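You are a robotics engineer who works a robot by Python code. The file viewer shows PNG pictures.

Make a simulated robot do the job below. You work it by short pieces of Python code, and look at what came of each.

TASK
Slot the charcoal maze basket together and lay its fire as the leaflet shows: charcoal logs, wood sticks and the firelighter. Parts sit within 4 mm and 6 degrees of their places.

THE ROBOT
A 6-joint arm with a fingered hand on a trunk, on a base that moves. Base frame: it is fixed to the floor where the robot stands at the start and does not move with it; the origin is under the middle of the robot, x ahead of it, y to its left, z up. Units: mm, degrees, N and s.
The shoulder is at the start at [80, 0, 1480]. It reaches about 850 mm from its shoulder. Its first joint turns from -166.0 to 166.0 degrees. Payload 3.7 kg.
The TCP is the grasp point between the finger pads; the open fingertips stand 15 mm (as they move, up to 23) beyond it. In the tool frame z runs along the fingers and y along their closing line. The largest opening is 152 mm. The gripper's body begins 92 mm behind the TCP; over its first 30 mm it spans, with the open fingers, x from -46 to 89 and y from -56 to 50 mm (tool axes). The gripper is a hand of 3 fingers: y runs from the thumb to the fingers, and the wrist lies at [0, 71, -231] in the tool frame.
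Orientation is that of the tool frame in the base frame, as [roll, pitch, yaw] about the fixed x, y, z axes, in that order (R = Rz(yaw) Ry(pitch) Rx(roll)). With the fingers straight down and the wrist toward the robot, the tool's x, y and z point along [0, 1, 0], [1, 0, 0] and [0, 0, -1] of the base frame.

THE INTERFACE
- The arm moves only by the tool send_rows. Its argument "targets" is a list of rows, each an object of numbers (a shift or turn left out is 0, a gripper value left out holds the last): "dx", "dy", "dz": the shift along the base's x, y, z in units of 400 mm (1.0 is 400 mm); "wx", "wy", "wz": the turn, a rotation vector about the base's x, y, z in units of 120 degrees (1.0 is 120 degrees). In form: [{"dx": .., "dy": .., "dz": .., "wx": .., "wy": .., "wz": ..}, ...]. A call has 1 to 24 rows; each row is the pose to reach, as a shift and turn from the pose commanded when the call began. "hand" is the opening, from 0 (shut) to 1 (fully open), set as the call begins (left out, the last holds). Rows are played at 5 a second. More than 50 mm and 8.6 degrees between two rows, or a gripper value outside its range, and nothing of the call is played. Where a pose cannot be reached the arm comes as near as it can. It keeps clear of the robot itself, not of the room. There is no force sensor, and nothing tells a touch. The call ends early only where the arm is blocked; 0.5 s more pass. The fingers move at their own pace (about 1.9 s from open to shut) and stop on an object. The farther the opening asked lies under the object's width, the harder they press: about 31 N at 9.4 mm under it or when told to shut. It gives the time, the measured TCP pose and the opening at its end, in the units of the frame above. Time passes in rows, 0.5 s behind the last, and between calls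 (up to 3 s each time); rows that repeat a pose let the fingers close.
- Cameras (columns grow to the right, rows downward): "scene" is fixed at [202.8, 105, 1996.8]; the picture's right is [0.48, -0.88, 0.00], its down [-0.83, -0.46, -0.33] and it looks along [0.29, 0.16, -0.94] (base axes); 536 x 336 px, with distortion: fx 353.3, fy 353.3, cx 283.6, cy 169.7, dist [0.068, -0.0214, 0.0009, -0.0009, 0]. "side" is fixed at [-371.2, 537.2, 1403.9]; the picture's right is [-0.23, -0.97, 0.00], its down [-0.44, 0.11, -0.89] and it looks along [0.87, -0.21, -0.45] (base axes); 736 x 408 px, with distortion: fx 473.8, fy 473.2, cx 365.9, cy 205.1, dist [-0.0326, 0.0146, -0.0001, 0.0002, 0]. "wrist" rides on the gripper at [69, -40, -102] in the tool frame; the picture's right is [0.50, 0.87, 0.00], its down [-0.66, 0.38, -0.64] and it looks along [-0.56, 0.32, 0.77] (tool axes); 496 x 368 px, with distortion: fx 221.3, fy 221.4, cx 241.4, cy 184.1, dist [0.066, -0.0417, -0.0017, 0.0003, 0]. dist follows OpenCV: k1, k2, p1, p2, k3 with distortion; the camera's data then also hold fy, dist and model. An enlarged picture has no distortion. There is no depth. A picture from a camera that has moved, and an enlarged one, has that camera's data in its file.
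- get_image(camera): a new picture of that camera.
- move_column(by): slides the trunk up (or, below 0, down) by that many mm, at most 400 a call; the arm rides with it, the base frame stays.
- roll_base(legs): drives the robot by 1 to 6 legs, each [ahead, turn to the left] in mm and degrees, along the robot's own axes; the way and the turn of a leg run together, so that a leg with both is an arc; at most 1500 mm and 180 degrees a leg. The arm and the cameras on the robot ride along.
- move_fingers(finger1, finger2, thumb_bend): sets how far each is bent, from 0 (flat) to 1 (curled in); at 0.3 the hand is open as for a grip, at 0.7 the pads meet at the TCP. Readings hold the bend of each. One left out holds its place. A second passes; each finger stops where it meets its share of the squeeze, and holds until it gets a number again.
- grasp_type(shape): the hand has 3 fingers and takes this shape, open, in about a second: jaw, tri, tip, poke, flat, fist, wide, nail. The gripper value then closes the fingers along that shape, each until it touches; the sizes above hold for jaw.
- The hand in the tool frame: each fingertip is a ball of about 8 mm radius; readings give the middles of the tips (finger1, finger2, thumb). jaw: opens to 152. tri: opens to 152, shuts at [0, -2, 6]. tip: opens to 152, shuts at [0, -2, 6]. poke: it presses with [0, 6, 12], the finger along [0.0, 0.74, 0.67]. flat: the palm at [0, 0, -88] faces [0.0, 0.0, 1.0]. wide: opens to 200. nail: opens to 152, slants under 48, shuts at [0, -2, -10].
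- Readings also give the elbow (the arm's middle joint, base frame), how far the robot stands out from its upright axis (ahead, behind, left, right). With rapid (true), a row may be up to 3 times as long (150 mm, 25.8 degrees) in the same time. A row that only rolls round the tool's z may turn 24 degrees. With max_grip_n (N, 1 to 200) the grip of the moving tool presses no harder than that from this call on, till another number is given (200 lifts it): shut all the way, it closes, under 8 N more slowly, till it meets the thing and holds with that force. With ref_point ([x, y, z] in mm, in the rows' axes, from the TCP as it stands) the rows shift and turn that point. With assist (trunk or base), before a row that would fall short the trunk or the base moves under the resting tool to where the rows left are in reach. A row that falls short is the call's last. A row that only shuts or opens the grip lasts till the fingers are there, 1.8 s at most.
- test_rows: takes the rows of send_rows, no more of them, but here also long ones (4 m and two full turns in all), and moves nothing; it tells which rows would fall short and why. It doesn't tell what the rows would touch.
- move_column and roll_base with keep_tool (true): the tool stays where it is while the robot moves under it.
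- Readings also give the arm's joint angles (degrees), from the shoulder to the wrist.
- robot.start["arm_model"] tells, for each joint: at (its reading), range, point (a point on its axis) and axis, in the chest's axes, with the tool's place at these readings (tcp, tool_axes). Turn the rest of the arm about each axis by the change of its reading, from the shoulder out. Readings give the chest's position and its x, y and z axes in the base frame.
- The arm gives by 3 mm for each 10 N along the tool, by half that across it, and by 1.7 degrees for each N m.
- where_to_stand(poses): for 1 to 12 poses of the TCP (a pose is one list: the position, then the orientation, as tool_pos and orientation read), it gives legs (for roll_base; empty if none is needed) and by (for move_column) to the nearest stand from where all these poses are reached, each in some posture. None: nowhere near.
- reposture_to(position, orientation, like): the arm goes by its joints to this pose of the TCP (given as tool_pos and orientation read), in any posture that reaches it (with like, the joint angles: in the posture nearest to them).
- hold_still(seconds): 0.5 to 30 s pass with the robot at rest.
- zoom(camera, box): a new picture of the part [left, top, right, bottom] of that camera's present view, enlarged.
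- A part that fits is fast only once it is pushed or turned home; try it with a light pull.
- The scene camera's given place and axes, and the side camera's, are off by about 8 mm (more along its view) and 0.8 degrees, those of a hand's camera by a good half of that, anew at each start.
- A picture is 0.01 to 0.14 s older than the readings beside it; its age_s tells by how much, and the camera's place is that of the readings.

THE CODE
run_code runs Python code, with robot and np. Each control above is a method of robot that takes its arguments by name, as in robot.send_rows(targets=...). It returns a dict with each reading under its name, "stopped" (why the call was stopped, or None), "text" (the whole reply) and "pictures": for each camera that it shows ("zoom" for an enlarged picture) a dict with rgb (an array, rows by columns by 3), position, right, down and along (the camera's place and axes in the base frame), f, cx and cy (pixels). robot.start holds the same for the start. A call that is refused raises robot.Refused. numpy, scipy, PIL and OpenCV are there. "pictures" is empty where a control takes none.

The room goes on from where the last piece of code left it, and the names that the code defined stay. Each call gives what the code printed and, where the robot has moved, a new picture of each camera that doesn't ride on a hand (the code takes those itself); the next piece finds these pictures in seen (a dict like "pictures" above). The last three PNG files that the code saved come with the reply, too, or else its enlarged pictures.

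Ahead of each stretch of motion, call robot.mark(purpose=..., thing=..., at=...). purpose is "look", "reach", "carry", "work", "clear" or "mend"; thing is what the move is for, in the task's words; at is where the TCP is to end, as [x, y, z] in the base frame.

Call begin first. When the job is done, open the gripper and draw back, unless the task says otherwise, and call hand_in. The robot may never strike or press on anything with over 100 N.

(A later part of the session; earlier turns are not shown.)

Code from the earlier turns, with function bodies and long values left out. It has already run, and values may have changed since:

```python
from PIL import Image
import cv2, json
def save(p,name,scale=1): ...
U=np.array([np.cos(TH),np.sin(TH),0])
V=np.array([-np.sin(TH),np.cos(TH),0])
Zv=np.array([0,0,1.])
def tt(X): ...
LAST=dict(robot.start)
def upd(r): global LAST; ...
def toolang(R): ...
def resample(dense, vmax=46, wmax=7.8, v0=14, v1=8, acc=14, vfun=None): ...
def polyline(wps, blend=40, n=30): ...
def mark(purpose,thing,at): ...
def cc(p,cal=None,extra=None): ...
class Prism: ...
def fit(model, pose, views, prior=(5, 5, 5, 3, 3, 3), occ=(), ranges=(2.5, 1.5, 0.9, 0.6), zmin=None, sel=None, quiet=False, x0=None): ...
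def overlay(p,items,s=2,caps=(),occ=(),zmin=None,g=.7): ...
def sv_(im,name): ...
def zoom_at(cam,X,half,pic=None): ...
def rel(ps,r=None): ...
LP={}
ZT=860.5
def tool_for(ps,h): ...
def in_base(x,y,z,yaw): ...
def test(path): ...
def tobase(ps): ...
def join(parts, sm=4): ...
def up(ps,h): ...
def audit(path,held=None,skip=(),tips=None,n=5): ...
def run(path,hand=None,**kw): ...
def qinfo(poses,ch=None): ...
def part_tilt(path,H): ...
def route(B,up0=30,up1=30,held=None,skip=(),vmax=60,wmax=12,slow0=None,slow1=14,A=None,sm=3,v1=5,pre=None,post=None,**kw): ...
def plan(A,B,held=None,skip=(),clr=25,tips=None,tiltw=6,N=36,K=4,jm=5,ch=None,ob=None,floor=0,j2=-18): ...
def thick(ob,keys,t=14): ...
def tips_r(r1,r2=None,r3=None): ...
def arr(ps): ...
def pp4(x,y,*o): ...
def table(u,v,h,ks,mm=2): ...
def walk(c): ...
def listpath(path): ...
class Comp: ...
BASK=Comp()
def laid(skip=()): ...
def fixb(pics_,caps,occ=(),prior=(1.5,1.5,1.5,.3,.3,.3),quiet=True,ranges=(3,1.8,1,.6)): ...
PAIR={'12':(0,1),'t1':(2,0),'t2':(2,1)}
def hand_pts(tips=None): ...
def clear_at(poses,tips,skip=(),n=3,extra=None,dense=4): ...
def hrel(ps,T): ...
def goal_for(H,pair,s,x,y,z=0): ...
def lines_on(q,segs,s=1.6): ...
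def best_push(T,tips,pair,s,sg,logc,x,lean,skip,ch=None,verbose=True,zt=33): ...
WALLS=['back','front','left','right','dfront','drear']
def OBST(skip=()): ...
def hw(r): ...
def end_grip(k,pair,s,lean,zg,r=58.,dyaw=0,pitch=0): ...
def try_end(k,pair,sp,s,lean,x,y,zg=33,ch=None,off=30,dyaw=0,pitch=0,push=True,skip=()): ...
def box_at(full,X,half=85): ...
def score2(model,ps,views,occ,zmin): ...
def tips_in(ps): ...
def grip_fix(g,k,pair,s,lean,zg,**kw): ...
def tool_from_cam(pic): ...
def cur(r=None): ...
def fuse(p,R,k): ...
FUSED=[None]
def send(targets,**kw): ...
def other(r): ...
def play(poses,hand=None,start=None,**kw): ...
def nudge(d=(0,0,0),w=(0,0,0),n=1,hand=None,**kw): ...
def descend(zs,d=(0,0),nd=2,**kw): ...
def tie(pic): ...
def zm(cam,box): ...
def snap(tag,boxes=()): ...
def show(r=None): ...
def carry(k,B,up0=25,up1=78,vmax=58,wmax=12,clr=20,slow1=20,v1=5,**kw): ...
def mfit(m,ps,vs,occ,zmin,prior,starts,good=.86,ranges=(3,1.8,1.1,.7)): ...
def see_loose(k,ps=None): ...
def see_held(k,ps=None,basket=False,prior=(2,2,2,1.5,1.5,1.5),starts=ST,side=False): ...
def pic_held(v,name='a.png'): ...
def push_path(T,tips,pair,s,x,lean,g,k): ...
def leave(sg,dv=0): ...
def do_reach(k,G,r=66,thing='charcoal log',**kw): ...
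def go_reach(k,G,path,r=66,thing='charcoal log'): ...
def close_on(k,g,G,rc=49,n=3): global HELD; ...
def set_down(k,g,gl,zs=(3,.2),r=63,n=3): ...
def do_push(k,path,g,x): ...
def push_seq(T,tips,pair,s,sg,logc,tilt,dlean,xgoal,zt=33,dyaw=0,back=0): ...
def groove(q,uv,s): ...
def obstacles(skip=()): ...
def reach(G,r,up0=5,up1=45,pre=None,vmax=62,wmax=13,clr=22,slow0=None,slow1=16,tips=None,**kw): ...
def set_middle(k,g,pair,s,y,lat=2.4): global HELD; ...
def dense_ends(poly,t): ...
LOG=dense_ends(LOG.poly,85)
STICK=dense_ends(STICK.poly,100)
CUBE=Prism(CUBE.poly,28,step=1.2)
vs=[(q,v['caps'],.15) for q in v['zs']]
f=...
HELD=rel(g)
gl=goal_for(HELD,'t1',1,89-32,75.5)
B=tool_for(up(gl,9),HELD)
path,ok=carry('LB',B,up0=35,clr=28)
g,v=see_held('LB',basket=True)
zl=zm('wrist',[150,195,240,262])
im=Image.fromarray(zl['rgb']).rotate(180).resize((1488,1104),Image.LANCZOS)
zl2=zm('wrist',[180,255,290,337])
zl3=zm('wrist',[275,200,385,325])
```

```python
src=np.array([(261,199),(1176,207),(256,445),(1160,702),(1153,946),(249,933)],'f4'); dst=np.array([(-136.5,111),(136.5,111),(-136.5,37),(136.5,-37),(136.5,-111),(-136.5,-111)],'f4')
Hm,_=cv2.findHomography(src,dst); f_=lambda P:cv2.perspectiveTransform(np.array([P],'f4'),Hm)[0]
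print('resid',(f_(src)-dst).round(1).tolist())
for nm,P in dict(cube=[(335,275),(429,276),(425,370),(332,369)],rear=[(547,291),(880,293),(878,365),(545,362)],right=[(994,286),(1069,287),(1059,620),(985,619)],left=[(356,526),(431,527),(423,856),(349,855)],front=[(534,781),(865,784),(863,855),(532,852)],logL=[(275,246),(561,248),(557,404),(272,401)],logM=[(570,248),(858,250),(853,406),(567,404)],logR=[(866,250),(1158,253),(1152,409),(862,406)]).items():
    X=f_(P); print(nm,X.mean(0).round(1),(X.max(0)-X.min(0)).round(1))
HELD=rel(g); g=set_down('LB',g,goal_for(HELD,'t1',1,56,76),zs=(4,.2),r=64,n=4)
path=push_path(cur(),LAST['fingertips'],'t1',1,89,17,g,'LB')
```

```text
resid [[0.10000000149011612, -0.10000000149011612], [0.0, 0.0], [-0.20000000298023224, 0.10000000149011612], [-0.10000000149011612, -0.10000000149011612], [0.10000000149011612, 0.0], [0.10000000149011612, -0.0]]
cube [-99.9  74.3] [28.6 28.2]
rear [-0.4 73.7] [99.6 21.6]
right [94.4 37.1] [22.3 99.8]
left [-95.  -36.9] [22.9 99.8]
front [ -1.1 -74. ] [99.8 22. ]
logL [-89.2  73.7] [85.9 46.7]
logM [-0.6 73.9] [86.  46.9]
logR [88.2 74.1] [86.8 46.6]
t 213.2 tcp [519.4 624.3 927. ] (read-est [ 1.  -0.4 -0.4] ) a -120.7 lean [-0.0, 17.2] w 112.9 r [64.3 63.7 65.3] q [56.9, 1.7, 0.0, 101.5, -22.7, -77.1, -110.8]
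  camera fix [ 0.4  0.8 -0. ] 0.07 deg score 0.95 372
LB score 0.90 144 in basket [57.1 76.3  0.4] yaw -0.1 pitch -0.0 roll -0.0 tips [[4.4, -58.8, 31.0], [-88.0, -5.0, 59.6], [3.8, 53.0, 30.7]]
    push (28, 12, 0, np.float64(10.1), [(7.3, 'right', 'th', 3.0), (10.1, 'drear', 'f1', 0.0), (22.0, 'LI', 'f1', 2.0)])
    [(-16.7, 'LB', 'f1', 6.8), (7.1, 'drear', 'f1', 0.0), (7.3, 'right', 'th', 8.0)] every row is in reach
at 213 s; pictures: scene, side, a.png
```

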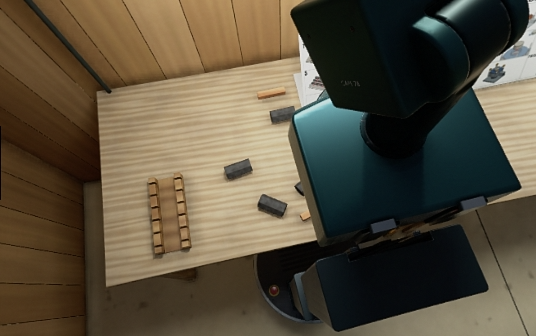

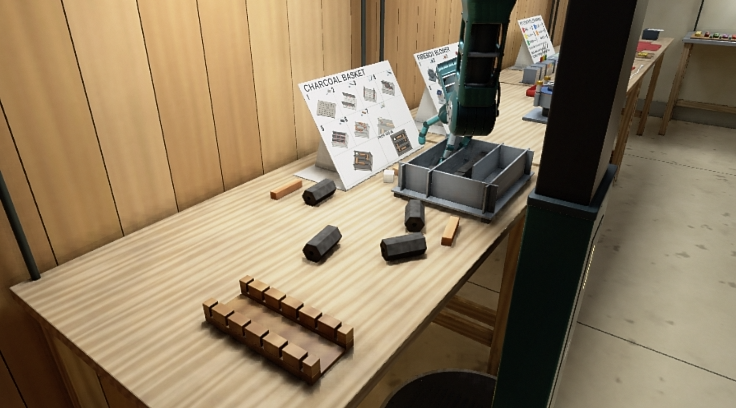

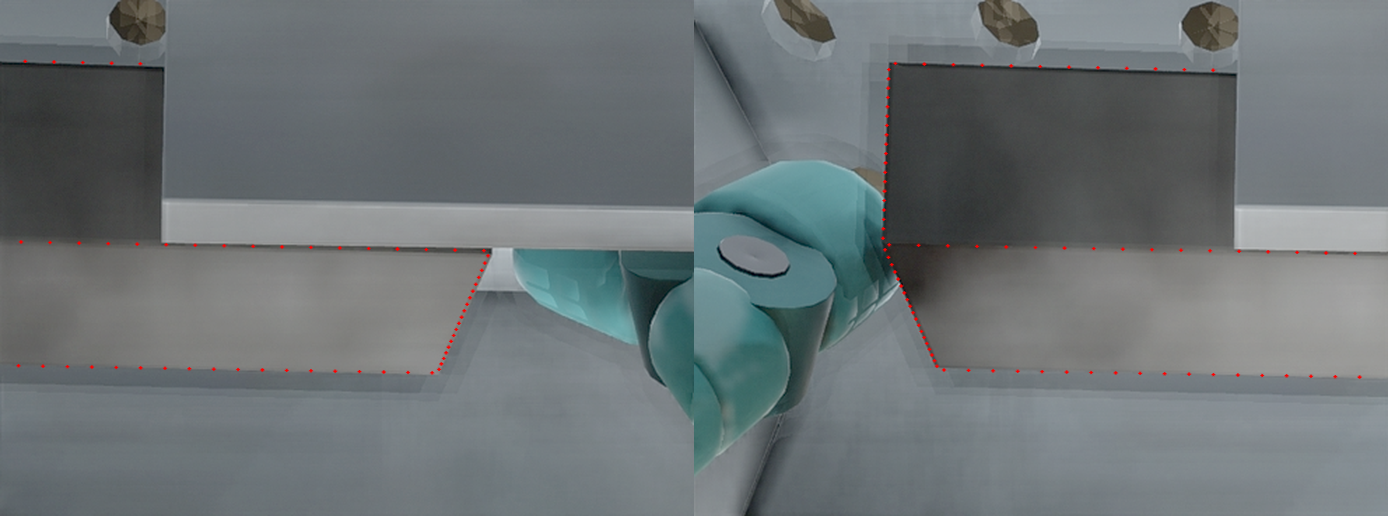

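```python
def push_path(T,tips,pair,s,x,lean,g,k,y=None):
    sg=np.sign(x); ey=0 if y is None else float(np.clip(tobase(g)[0][1]-y,-3,3)); c=g[0]+V*ey
    tilt,l2,dy=best_push(T,tips,pair,s,sg,c,x,lean,[k,'base'])
    seq,E=push_seq(T,tips,pair,s,sg,c,tilt,l2-lean,x,dyaw=dy); A=seq[-1]
    path=seq+[(A[0]+(E[0]-A[0])*f-V*ey*h,E[1]) for f,h in((.18,0),(.45,0),(.72,.1),(.92,.45),(1,.65))]
    print('   ',clear_at([T]+path,tips,skip=['base']),test(path)); return path
path=push_path(cur(),LAST['fingertips'],'t1',1,89,17,g,'LB',74)
g=do_push('LB',path,(g[0]-V*1.5,g[1]),89)
G=end_grip('LC','t1',1,28,35,r=59); pre=leave(1)
path,ok=reach(G,65,pre=pre,up0=22,up1=34,clr=28); listpath(path)
print([clear_at([x],tips_r(65),skip=['table'],n=1)[0][:3] for x in path])
```

```text
push (28, 12, 0, np.float64(10.4), [(7.3, 'right', 'th', 3.0), (11.0, 'drear', 'f1', 0.0), (21.9, 'back', 'f1', 3.0)])
    [(-16.7, 'LB', 'f1', 6.8), (7.1, 'drear', 'f1', 0.0), (7.3, 'right', 'th', 8.0)] every row is in reach
t 215.5 tcp [547.8 631.2 950.5] (read-est [-0.7 -1.6  0. ] ) a -112.3 lean [26.4, 12.4] w 112.9 r [64.3 63.7 63.6] q [43.0, -5.0, 0.0, 102.1, -55.7, -65.7, -86.0]
  camera fix [-0.5  0.4 -0.1] 0.32 deg score 0.93 432
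LB score 0.90 169 in basket [88.5 75.1  0.7] yaw -1.4 pitch 0.1 roll -0.0 tips [[-1.4, -50.6, 32.2], [-96.2, -14.1, 76.0], [-5.1, 47.5, 83.8]]
12 rows; margin/jump [5.2, 10.0] J2min -6.0 max lean 31 | every row is in reach
    [(2.2, 'hand', 'LB', 0), (6.0, 'hand', 'LC', 11), (6.2, 'hand', 'leaflet', 11), (12.6, 'hand', 'right', 0), (16.0, 'hand', 'drear', 0)]
[543. 632. 967.] -113 31 [ 42.  -5. 106. -55. -69. -88.]
[ 540.  632. 1001.] -113 31 [ 42.  -5. 113. -53. -73. -94.]
[ 498.  645. 1021.] -114 28 [ 35.  -6. 120. -51. -83. -96.]
[ 444.  669. 1024.] -116 26 [ 26.  -6. 123. -51. -93. -91.]
[ 393.  697. 1016.] -117 25 [  16.   -5.  122.  -51. -100.  -84.]
[ 340.  720. 1004.] -118 25 [   8.   -5.  121.  -48. -104.  -77.]
[285. 739. 993.] -119 25 [  -1.   -4.  118.  -45. -109.  -68.]
[236. 766. 978.] -121 26 [  -8.   -0.  112.  -41. -110.  -58.]
[202. 802. 959.] -121 27 [ -11.    5.  102.  -38. -107.  -52.]
[186. 823. 942.] -122 28 [ -12.    7.   95.  -35. -103.  -48.]
[185. 824. 927.] -122 28 [ -12.    7.   92.  -35. -100.  -46.]
[185. 824. 914.] -122 28 [-12.   7.  89. -34. -98. -44.]
[(7.4, 'LB', 'f1'), (25.2, 'back', 'f1'), (30.3, 'back', 'f1'), (31.2, 'back', 'f1'), (29.3, 'left', 'f1'), (51.1, 'left', 'f1'), (36.3, 'leaflet', 'f2'), (20.5, 'leaflet', 'f2'), (21.5, 'leaflet', 'th'), (6.8, 'leaflet', 'th'), (6.7, 'leaflet', 'th'), (6.0, 'LC', 'th')]
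at 215 s; pictures: scene, side, a.png
```

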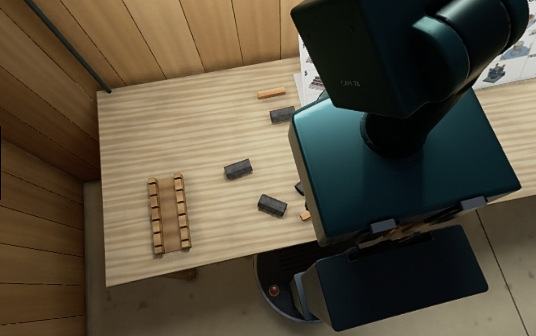

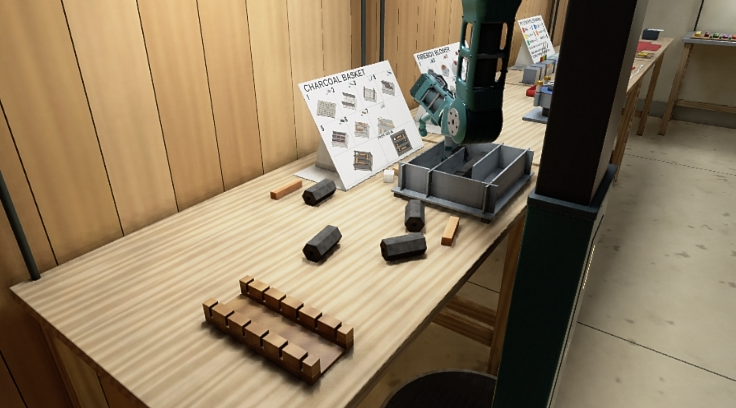

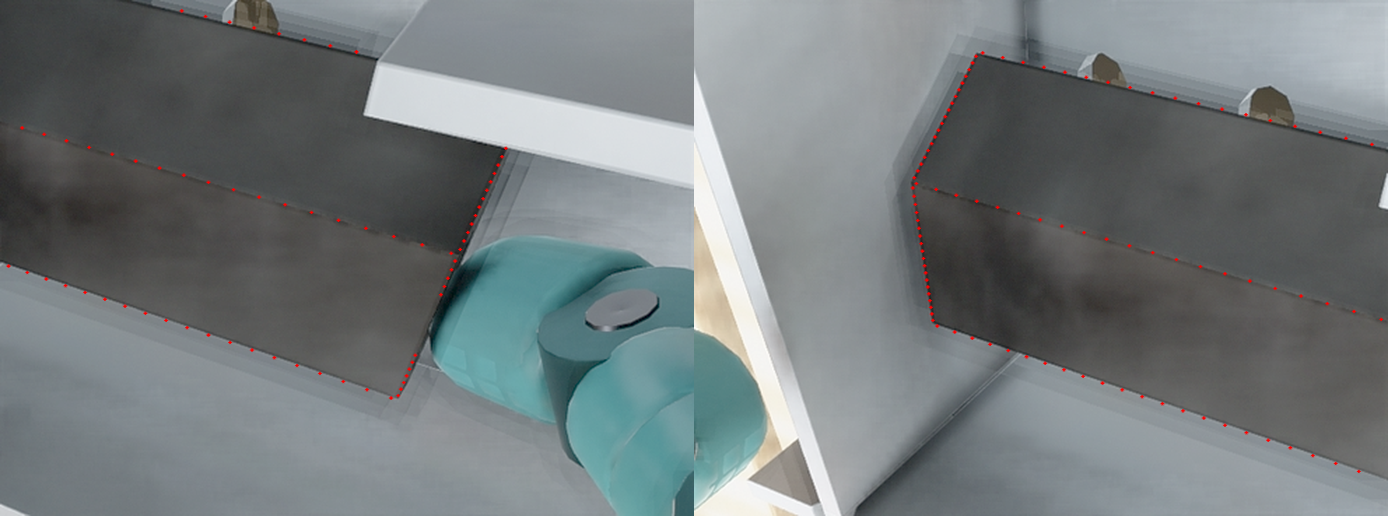

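```python
def OBST(skip=(),fatl=8):
    o=thick(obstacles(skip),WALLS); c,R,h=o['leaflet']; o['leaflet']=(c,R,h+fatl); return o
A=cur(); B1=(G[0]+Zv*44-U*14-V*16,G[1])
mid=plan(up(pre[-1],22),B1,None,(),clr=30,tips=tips_r(65),ob=OBST(fatl=14))
dense=join([polyline([A]+pre+[up(pre[-1],22)],blend=2,n=8),mid,polyline([B1,up(G,26),G],blend=8,n=10)],3)
def vf(X): return min(58,13+max(0,np.linalg.norm(X-G[0])-35)*.7)
path=[pre[0]]+resample(dense,vmax=58,wmax=12,v0=10,v1=5,acc=18,vfun=vf); ok=audit(path,tips=tips_r(65)); listpath(path)
print([clear_at([x],tips_r(65),skip=['table'],n=1)[0][:3] for x in path])
```

```text
15 rows; margin/jump [5.0, 10.3] J2min -8.4 max lean 31 | every row is in reach
    [(2.0, 'hand', 'LB', 0), (5.9, 'hand', 'LC', 14), (6.2, 'hand', 'leaflet', 14), (8.9, 'hand', 'right', 0), (15.0, 'hand', 'drear', 0)]
[543. 632. 956.] -113 31 [ 42.  -5. 103. -56. -67. -86.]
[542. 632. 968.] -113 31 [ 42.  -5. 106. -55. -69. -89.]
[ 538.  632. 1004.] -113 30 [ 41.  -5. 114. -53. -74. -95.]
[ 490.  643. 1021.] -113 28 [ 34.  -7. 122. -51. -83. -96.]
[ 436.  661. 1025.] -114 27 [ 25.  -8. 126. -51. -92. -92.]
[ 383.  683. 1022.] -115 26 [  15.   -8.  127.  -51. -100.  -86.]
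[ 330.  703. 1015.] -115 25 [   5.   -8.  126.  -50. -106.  -79.]
[ 277.  723. 1005.] -115 25 [  -3.   -6.  123.  -46. -109.  -72.]
[230. 751. 988.] -116 26 [  -9.   -3.  117.  -42. -110.  -62.]
[195. 782. 971.] -119 27 [ -13.    2.  109.  -39. -109.  -54.]
[177. 803. 961.] -121 28 [ -14.    5.  102.  -36. -108.  -49.]
[178. 816. 949.] -122 28 [ -13.    7.   98.  -35. -105.  -47.]
[183. 822. 938.] -122 28 [ -12.    7.   95.  -35. -102.  -47.]
[185. 824. 926.] -122 28 [ -12.    7.   92.  -35. -100.  -45.]
[185. 824. 914.] -122 28 [-12.   7.  89. -34. -98. -44.]
[(4.7, 'LB', 'f1'), (8.1, 'LB', 'f1'), (26.3, 'back', 'f1'), (31.3, 'back', 'f1'), (32.1, 'back', 'f1'), (30.8, 'left', 'f1'), (49.7, 'back', 'f1'), (55.0, 'leaflet', 'f2'), (40.2, 'leaflet', 'f2'), (43.4, 'leaflet', 'th'), (28.7, 'leaflet', 'th'), (16.9, 'leaflet', 'th'), (9.6, 'leaflet', 'th'), (6.5, 'LC', 'th'), (6.0, 'LC', 'th')]
at 215 s; pictures: scene, side
```

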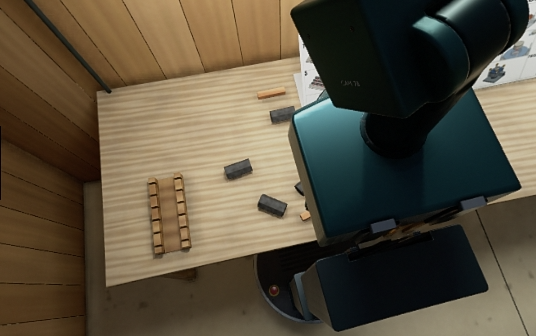

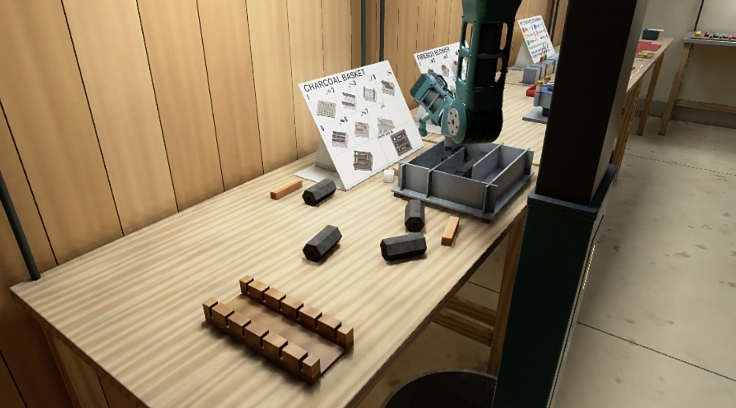

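```python
assert ok
mark('reach','charcoal log',G[0]); run(path); show()
g,v,zs,caps=see_loose('LC'); sv_(overlay(v['full'],[(LOG,g)],caps=caps),'a.png'); save(zoom_at('side',g[0]+Zv*45+U*50,62),'b.png',1.5)
```

```text
t 219.1 tcp [185.2 823.2 913.7] (read-est [ 0.4 -0.9 -1.1] ) a -121.6 lean [-0.7, 26.9] w 112.9 r [64.3 63.7 63.6] q [-12.0, 6.7, 0.0, 90.1, -34.6, -97.9, -44.3]
LC seen at [-0.2 -0.4  0.6] dyaw -0.0 score 0.84 216 tips [[3.7, -55.3, 32.5], [-81.5, -0.7, 77.5], [1.9, 55.7, 32.5]]
at 219 s; pictures: scene, side, a.png, b.png
```

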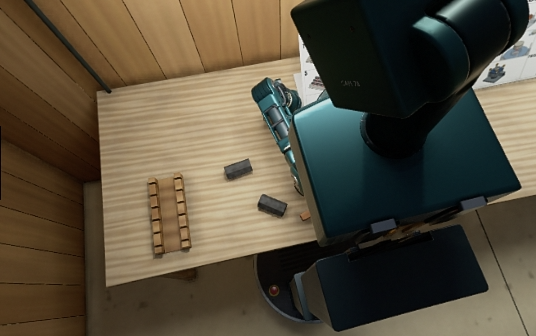

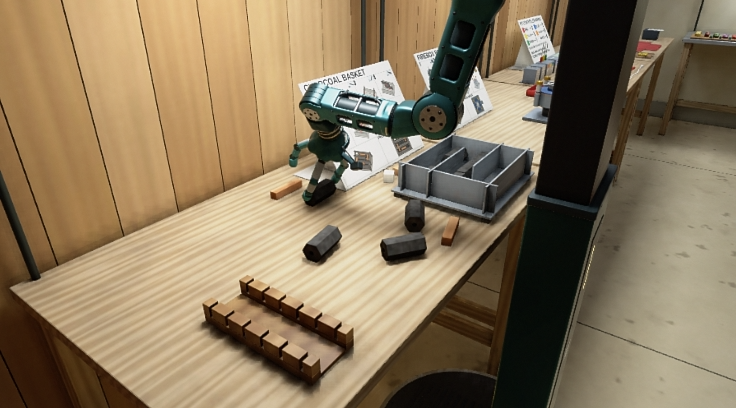

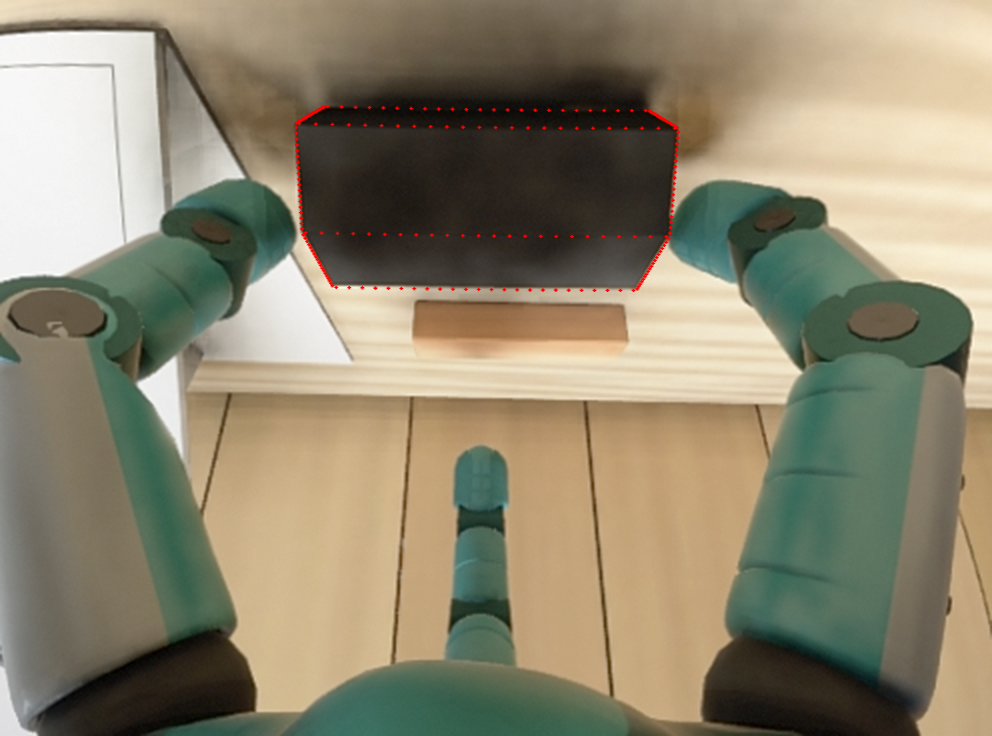

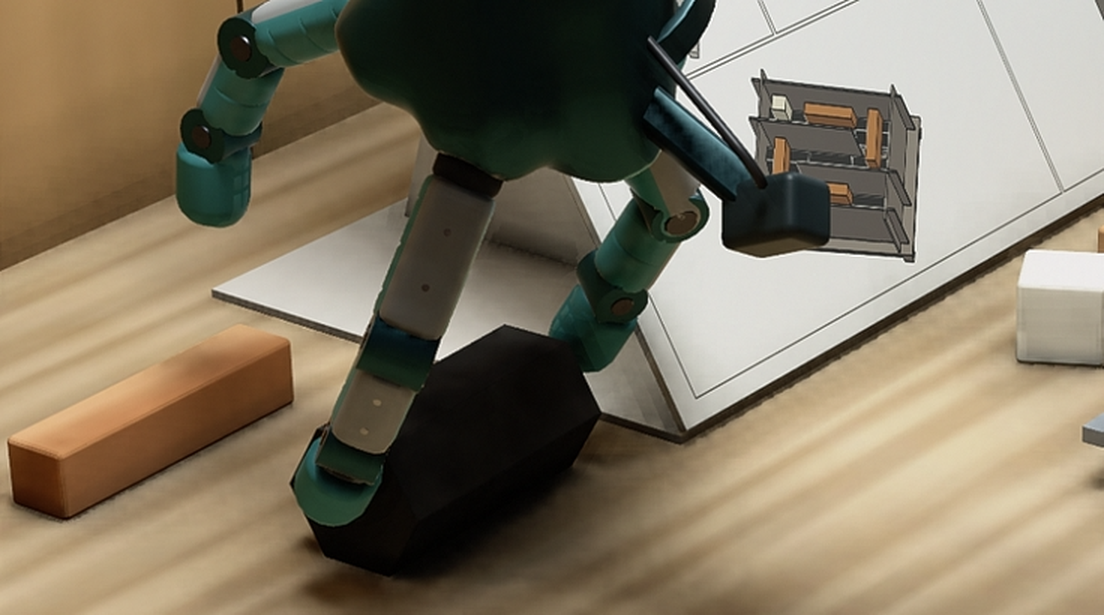

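```python
upd(robot.move_fingers(finger1=0.52,thumb_bend=0.52)); show(); print(LAST['bend'])
g,v=see_held('LC',g,prior=(3,3,1.5,1,1.5,1.5)); HELD=rel(g); pic_held(v); print(tt(g[0]-LP['LC'][0]).round(1))
```

```text
t 220.3 tcp [184.9 822.6 913.8] (read-est [ 1.2 -0.6  2.3] ) a -121.6 lean [-0.7, 26.9] w 81.0 r [70.4 63.7 38.5] q [-11.8, 6.8, 0.0, 90.4, -34.4, -98.0, -44.5]
[0.38, 0.41, 0.54]
LC score 0.35 201 in basket [-279.2  280.6  -17.8] yaw 9.1 pitch 4.4 roll -0.1 tips [[1.9, -61.0, 35.8], [-77.4, 13.7, 75.1], [0.0, 34.6, 34.6]]
[1.5 3.6 1.9]
at 220 s; pictures: scene, side, a.png
```

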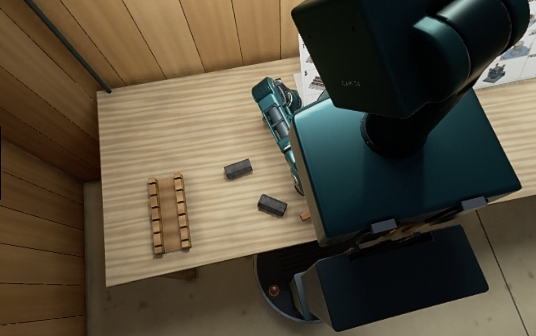

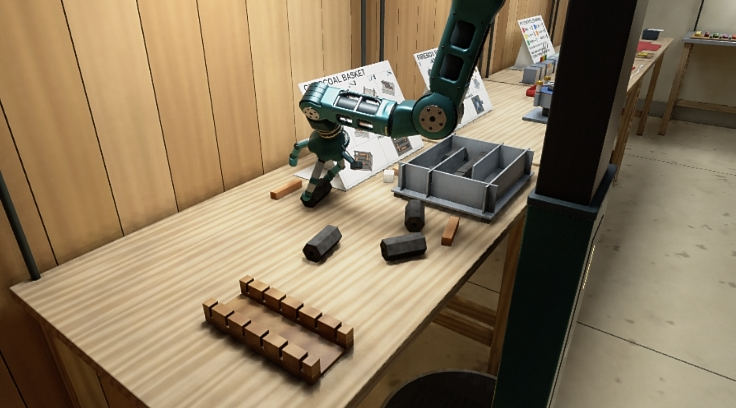

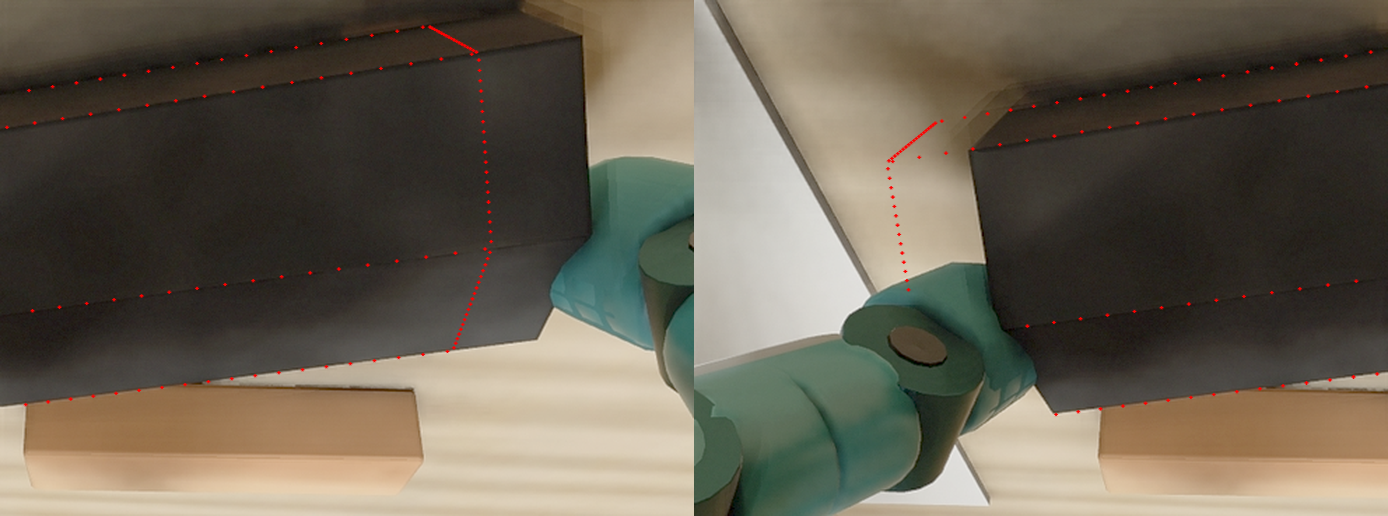

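```python
upd(robot.hold_still(seconds=0.5)); show()
g0=(g[0]+g[1]@np.array([0,-13,0.]),g[1])
g,v=see_held('LC',g0,prior=(3,3,2,2,2,2)); HELD=rel(g); pic_held(v); print(tt(g[0]-LP['LC'][0]).round(1)); sv_(overlay(v['full'],[(LOG,g)],caps=v['caps']),'b.png')
gl=goal_for(HELD,'t1',1,0,74); T=tool_for(up(gl,15),HELD); print(qinfo([T,up(T,70)]),toolang(T[1]),np.degrees(tt(T[1][:,2])[:2]),clear_at([T],LAST['fingertips'],skip=['LC'],n=5))
```

```text
t 220.8 tcp [184.9 822.6 913.8] (read-est [ 1.  -0.5  2.4] ) a -121.6 lean [-0.7, 26.9] w 81.0 r [71.4 63.7 37.7] q [-11.8, 6.8, 0.0, 90.4, -34.4, -98.1, -44.6]
LC score 0.75 193 in basket [-292.1  277.6  -17.6] yaw 10.9 pitch 4.8 roll 0.5 tips [[0.4, -48.4, 34.1], [-76.8, 29.7, 74.2], [0.5, 47.3, 33.5]]
[-11.3   0.7   2.2]
m 18.6 J2  -5.5 J6  -96.4 J7 -101.9 D 400 -134.0615010914922 [ 0.19 26.98] [(-1.1, 'LB', 'th', 0.0), (0.2, 'LI', 'f1', 0.0), (0.9, 'drear', 'th', 0.0), (26.7, 'back', 'f1', 0.0), (32.1, 'LF', 'th', 0.0)]
at 221 s; pictures: scene, side, a.png, b.png
```

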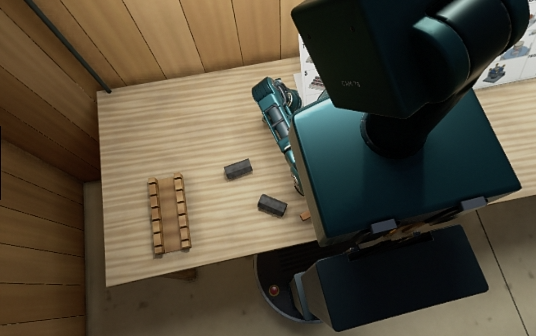

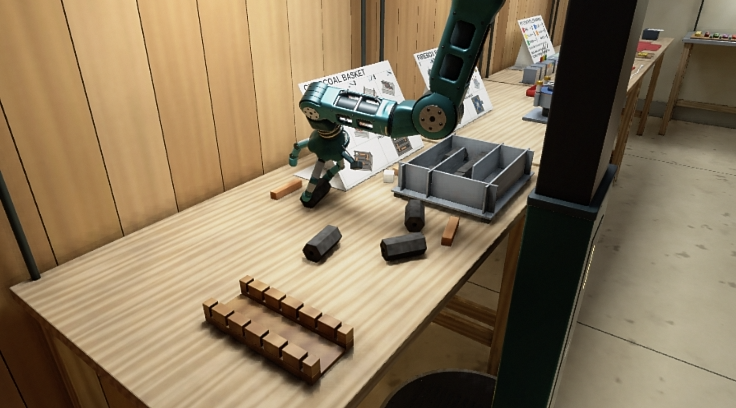

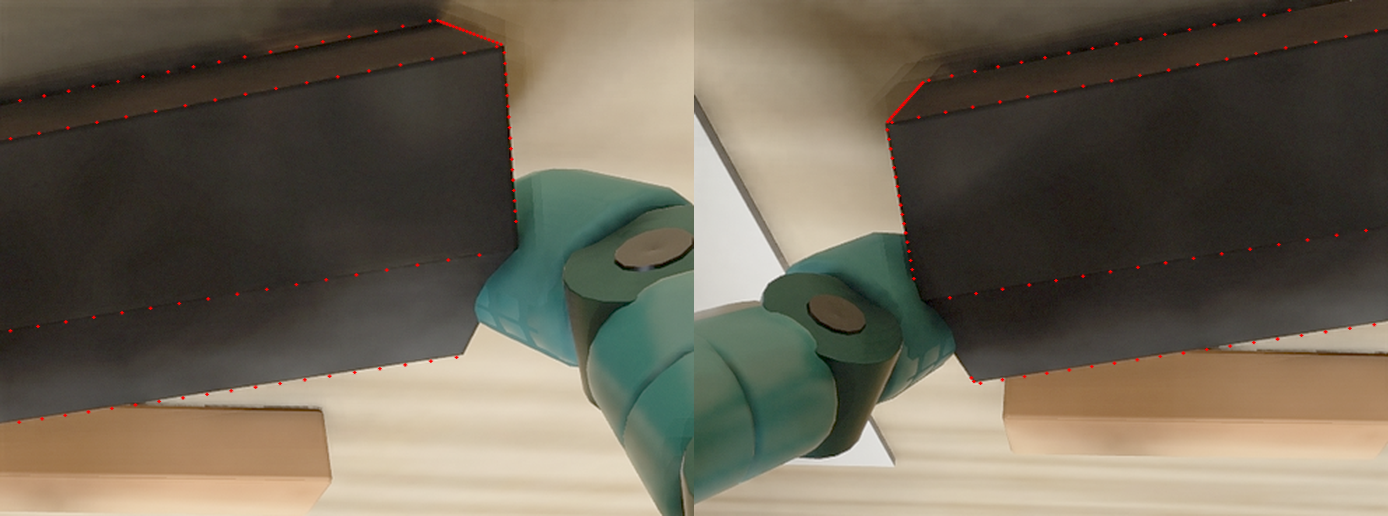

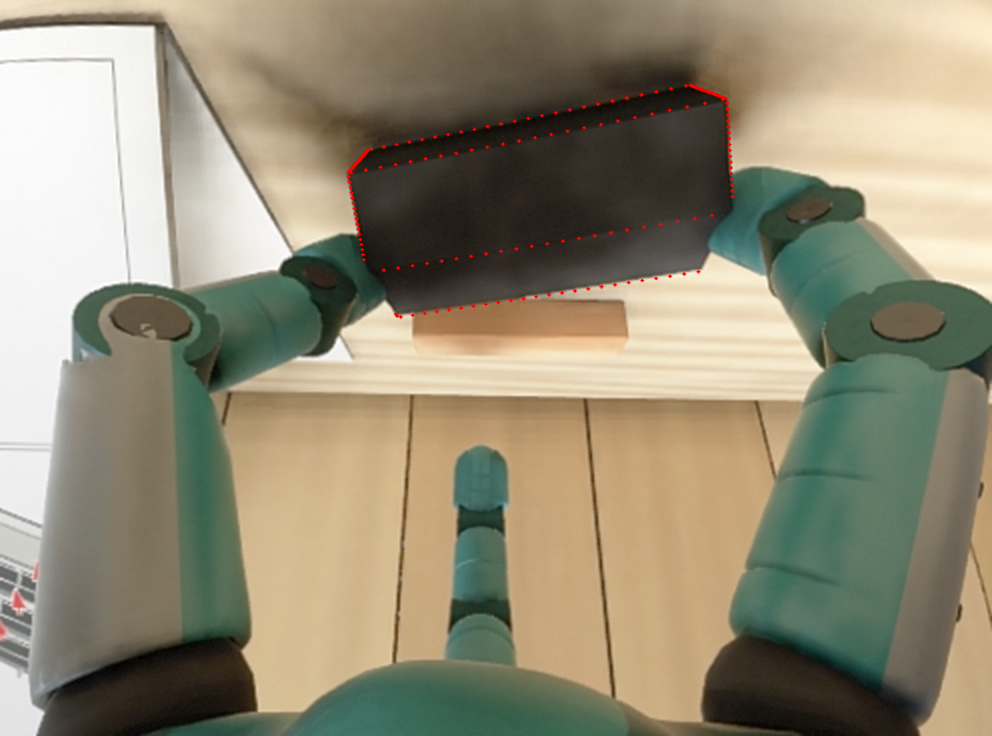

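```python
mark('mend','charcoal log',cur()[0])
upd(robot.move_fingers(finger1=0.53,thumb_bend=0.445)); show(); print(LAST['bend'])
def from_tips(pair,zg,m=LOG):
    # pose guess of a bar pinched by its ends
    p,R=cur(); W=[p+R@np.array(LAST['fingertips'][i]) for i in PAIR[pair]]; y=W[0]-W[1]; y/=np.linalg.norm(y)
    if y@g[1][:,1]<0: y=-y
    x=np.cross(y,Zv); x/=np.linalg.norm(x); Rr=np.c_[x,y,np.cross(x,y)]; return (W[0]+W[1])/2-Rr[:,2]*zg,Rr
g,v=see_held('LC',from_tips('t1',34),prior=(3,3,2,2,2,2)); HELD=rel(g); pic_held(v); print(tt(g[0]-LP['LC'][0]).round(1))
```

```text
t 222.1 tcp [184.9 822.6 913.8] (read-est [ 1.2 -0.9  1.8] ) a -121.6 lean [-0.7, 26.9] w 81.9 r [52.1 63.7 58.6] q [-11.9, 6.8, 0.0, 90.3, -34.5, -98.0, -44.4]
[0.47, 0.41, 0.44]
LC score 0.76 175 in basket [-276.2  279.1  -19.5] yaw 2.1 pitch 1.0 roll 0.6 tips [[-0.3, -49.2, 36.5], [-78.4, -3.1, 78.6], [3.6, 46.9, 33.4]]
[4.5 2.1 0.2]
at 222 s; pictures: scene, side, a.png
```

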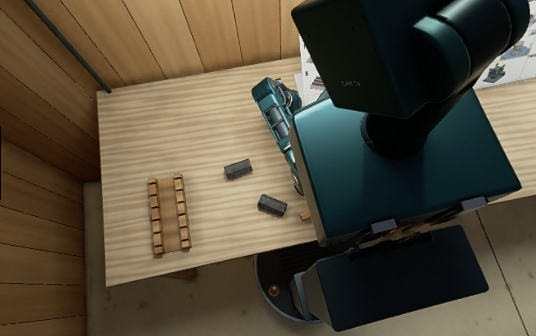

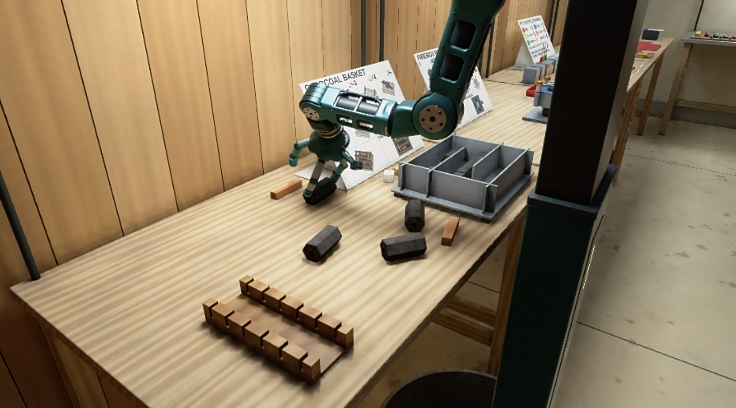

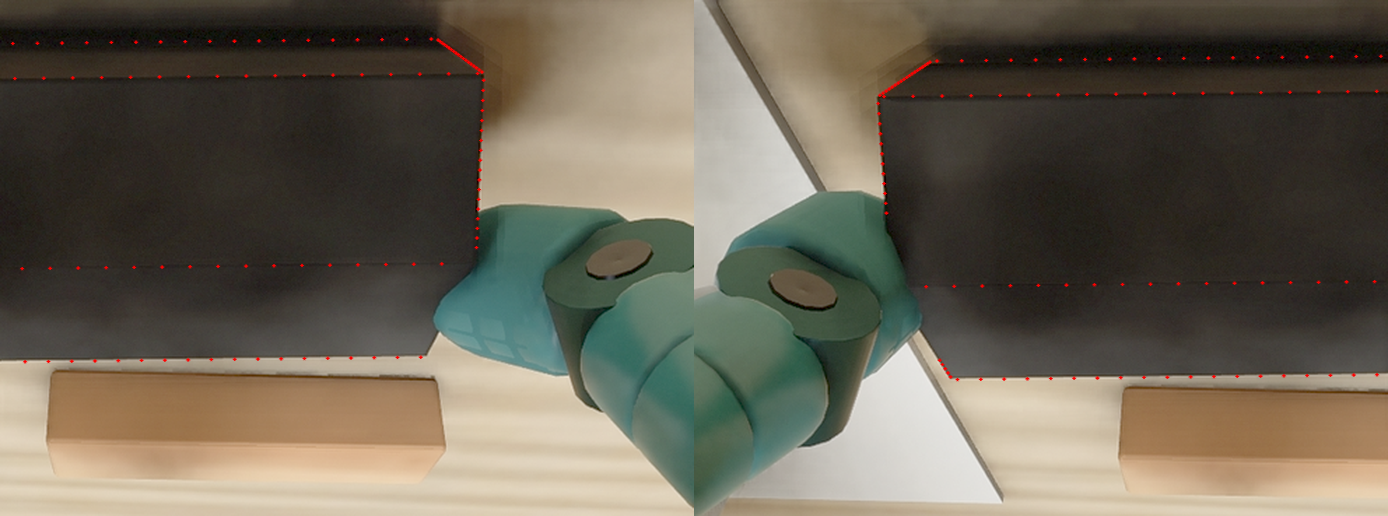

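```python
gl=goal_for(HELD,'t1',1,0,74.5); B=tool_for(up(gl,46),HELD); p,R=cur()
pre=[(p+Zv*14-U*2-V*4,R),(p+Zv*36-U*12-V*24,R)]
path=route(B,up0=3,up1=42,pre=pre,held=(LOG,HELD),vmax=56,wmax=12,slow0=None,slow1=20,tips=LAST['fingertips'],ob=OBST(['LC'],14),clr=28)
path=[(p+Zv*7-U*1-V*2,R)]+path
ok=audit(path,held=(LOG,HELD),skip=['LC'],n=7); listpath(path); print(part_tilt(path,HELD))
print([clear_at([x],LAST['fingertips'],skip=['table','LC'],n=1)[0][:3] for x in path])
T=tool_for(up(gl,16),HELD); print(clear_at([T],tips_r(61,64,62),skip=['LC'],n=5))
```

```text
12 rows; margin/jump [5.0, 14.8] J2min -9.8 max lean 29 | every row is in reach
    [(1.5, 'part', 'table', 0), (6.2, 'part', 'LB', 11), (7.1, 'part', 'LI', 11), (11.0, 'hand', 'leaflet', 0), (11.4, 'part', 'back', 11), (12.3, 'part', 'drear', 11), (22.0, 'hand', 'drear', 11)]
[184. 821. 921.] -122 28 [-12.   7.  92. -35. -99. -45.]
[181. 815. 931.] -122 28 [ -13.    6.   95.  -35. -102.  -45.]
[174. 791. 956.] -121 28 [ -15.    3.  104.  -36. -108.  -48.]
[193. 752. 982.] -119 29 [ -13.   -4.  118.  -36. -110.  -56.]
[ 239.  731. 1006.] -119 29 [  -3.   -8.  127.  -36. -109.  -66.]
[ 288.  714. 1024.] -120 28 [   8.   -8.  132.  -34. -108.  -76.]
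[ 337.  691. 1034.] -122 28 [  22.   -9.  135.  -30. -105.  -86.]
[ 385.  663. 1032.] -123 28 [  37.  -10.  135.  -24. -100.  -96.]
[ 432.  636. 1026.] -124 29 [  51.   -8.  132.  -17.  -94. -106.]
[ 462.  618. 1014.] -124 29 [  59.   -7.  128.  -13.  -90. -112.]
[463. 618. 994.] -124 29 [  59.   -8.  125.  -13.  -85. -111.]
[463. 618. 980.] -124 29 [  59.   -9.  122.  -13.  -82. -110.]
[1, 1, 1, 0, 1, 1, 1, 0, 0, 0, 0, 0]
[(12.3, 'leaflet', 'th'), (16.8, 'leaflet', 'th'), (38.5, 'leaflet', 'th'), (69.0, 'leaflet', 'f2'), (58.7, 'leaflet', 'f2'), (59.2, 'left', 'th'), (62.5, 'back', 'th'), (53.3, 'back', 'th'), (50.1, 'back', 'th'), (45.1, 'drear', 'th'), (30.0, 'drear', 'th'), (22.0, 'drear', 'th')]
[(-1.1, 'LB', 'th', 0.0), (1.5, 'LI', 'f1', 0.0), (3.9, 'drear', 'th', 0.0), (30.2, 'back', 'f1', 0.0), (33.7, 'LA', 'th', 0.0)]
at 222 s; pictures: scene, side
```

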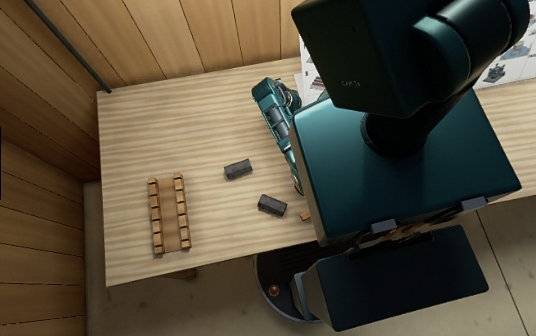

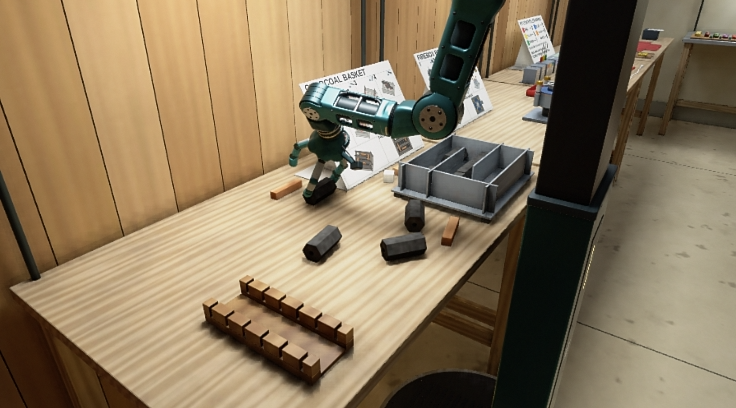

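```python
assert ok
mark('carry','charcoal log',tool_for(up(gl,15),HELD)[0]); run(path); show()
g,v=see_held('LC',basket=True,prior=(3,3,2,2,2,2)); pic_held(v); sv_(overlay(v['full'],[(LOG,g)],caps=v['caps'],occ=v['occ']),'b.png')
```

```text
t 225.0 tcp [463.2 617.2 979.9] (read-est [ 0.6 -0.5  0.5] ) a -124.0 lean [-0.7, 27.4] w 81.2 r [60.4 63.7 49.8] q [59.3, -8.9, 0.0, 122.1, -13.0, -82.1, -110.6]
  camera fix [-1.1  1.1 -0.4] 1.23 deg score 0.77 389
LC score 0.61 217 in basket [-1.2 76.5 45.9] yaw 4.3 pitch 4.6 roll 2.1 tips [[2.1, -53.0, 39.0], [-75.4, 9.1, 79.7], [5.0, 42.4, 32.9]]
at 225 s; pictures: scene, side, a.png, b.png
```

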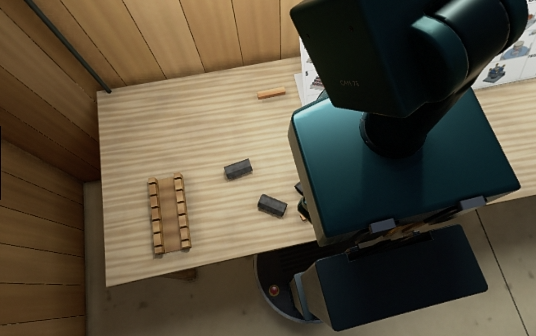

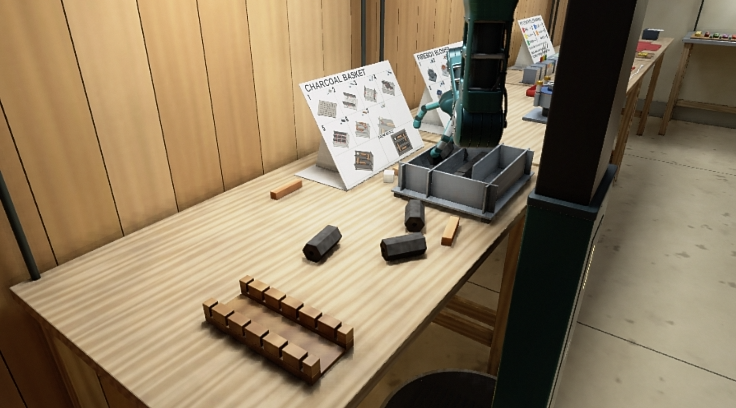

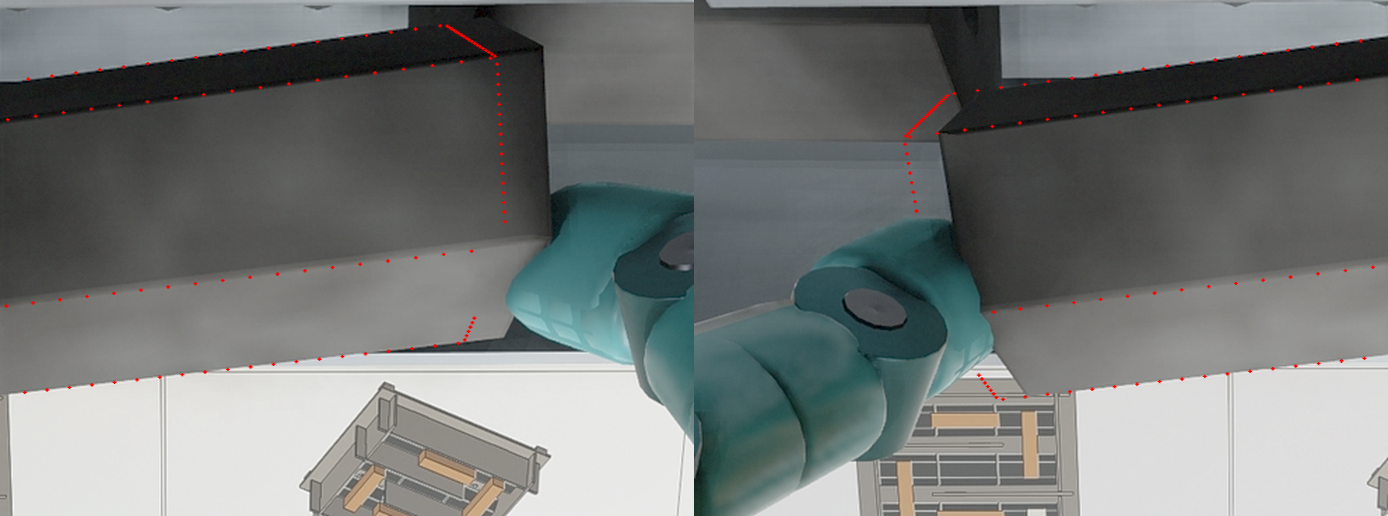

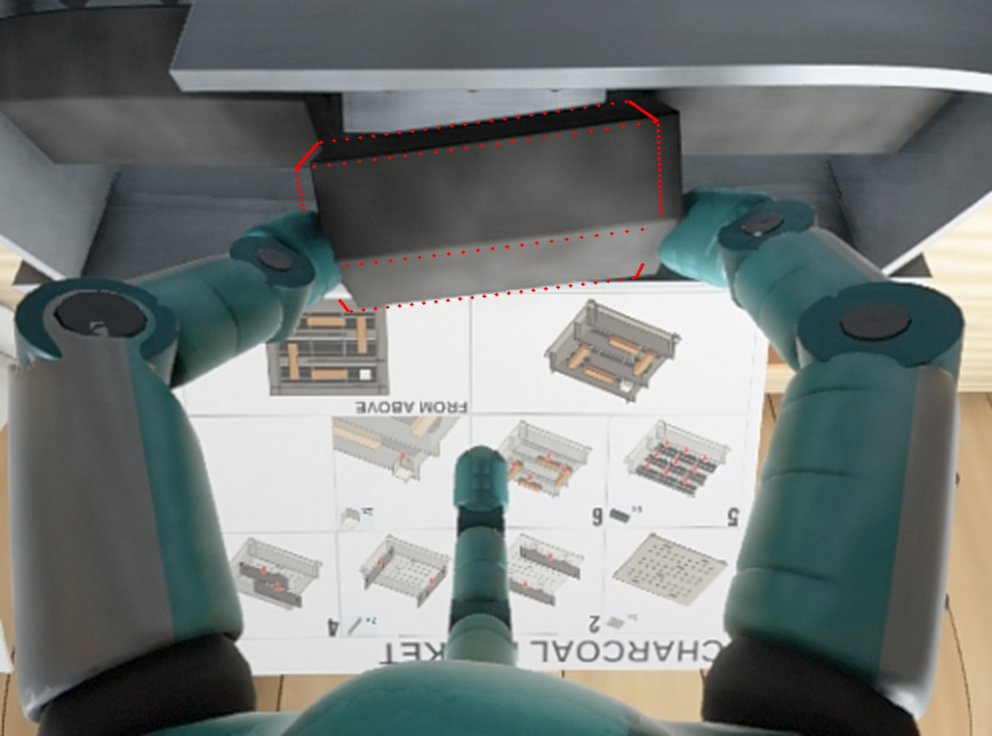

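```python
upd(robot.hold_still(seconds=0.5)); fuse(*cur(LAST),1); FUSED[0]=.5; show()
g0=from_tips('t1',35)
def fixb(pics_,caps,occ=(),prior=(1.2,1.2,1.2,.15,.15,.15),quiet=True,ranges=(2.5,1.6,1,.6),use_laid=True):
    ref=in_base(0,0,0,0); M_=BASK
    got=fit(M_,ref,[(p,caps,.2) for p in pics_],prior=prior,occ=occ,ranges=ranges,quiet=quiet)
    dR=ref[1]@got[1].T; out=[]
    for p in pics_:
        q=dict(cc(p)); q['position']=ref[0]+dR@(q['position']-got[0])
        for k in('right','down','along'): q[k]=dR@q[k]
        out.append(q)
    return out,(dR,ref[0]-dR@got[0],ref[0]-got[0])
g,v=see_held('LC',g0,basket=True,prior=(3,3,2,3,2,3)); pic_held(v)
ims=[overlay(q,[(BASK,in_base(0,0,0,0))]+laid(),s=1.4,caps=v['caps'],occ=[(LOG,g)]) for q in v['q']]; sv_(np.vstack([np.hstack(ims[:2]),np.hstack(ims[2:])]),'b.png')
```

```text
t 225.5 tcp [463.8 616.7 980.7] (read-est [0. 0. 0.] ) a -123.7 lean [-0.6, 27.2] w 81.2 r [60.4 63.7 49.8] q [59.2, -8.9, 0.0, 122.1, -13.1, -82.2, -110.5]
  camera fix [-0.1  1.1 -0.4] 0.20 deg score 0.83 389
LC score 0.75 212 in basket [-5.7 76.  46.8] yaw 5.2 pitch 3.9 roll 0.5 tips [[-0.1, -47.9, 37.4], [-77.1, 14.9, 77.9], [4.2, 47.4, 32.2]]
at 225 s; pictures: scene, side, a.png, b.png
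```

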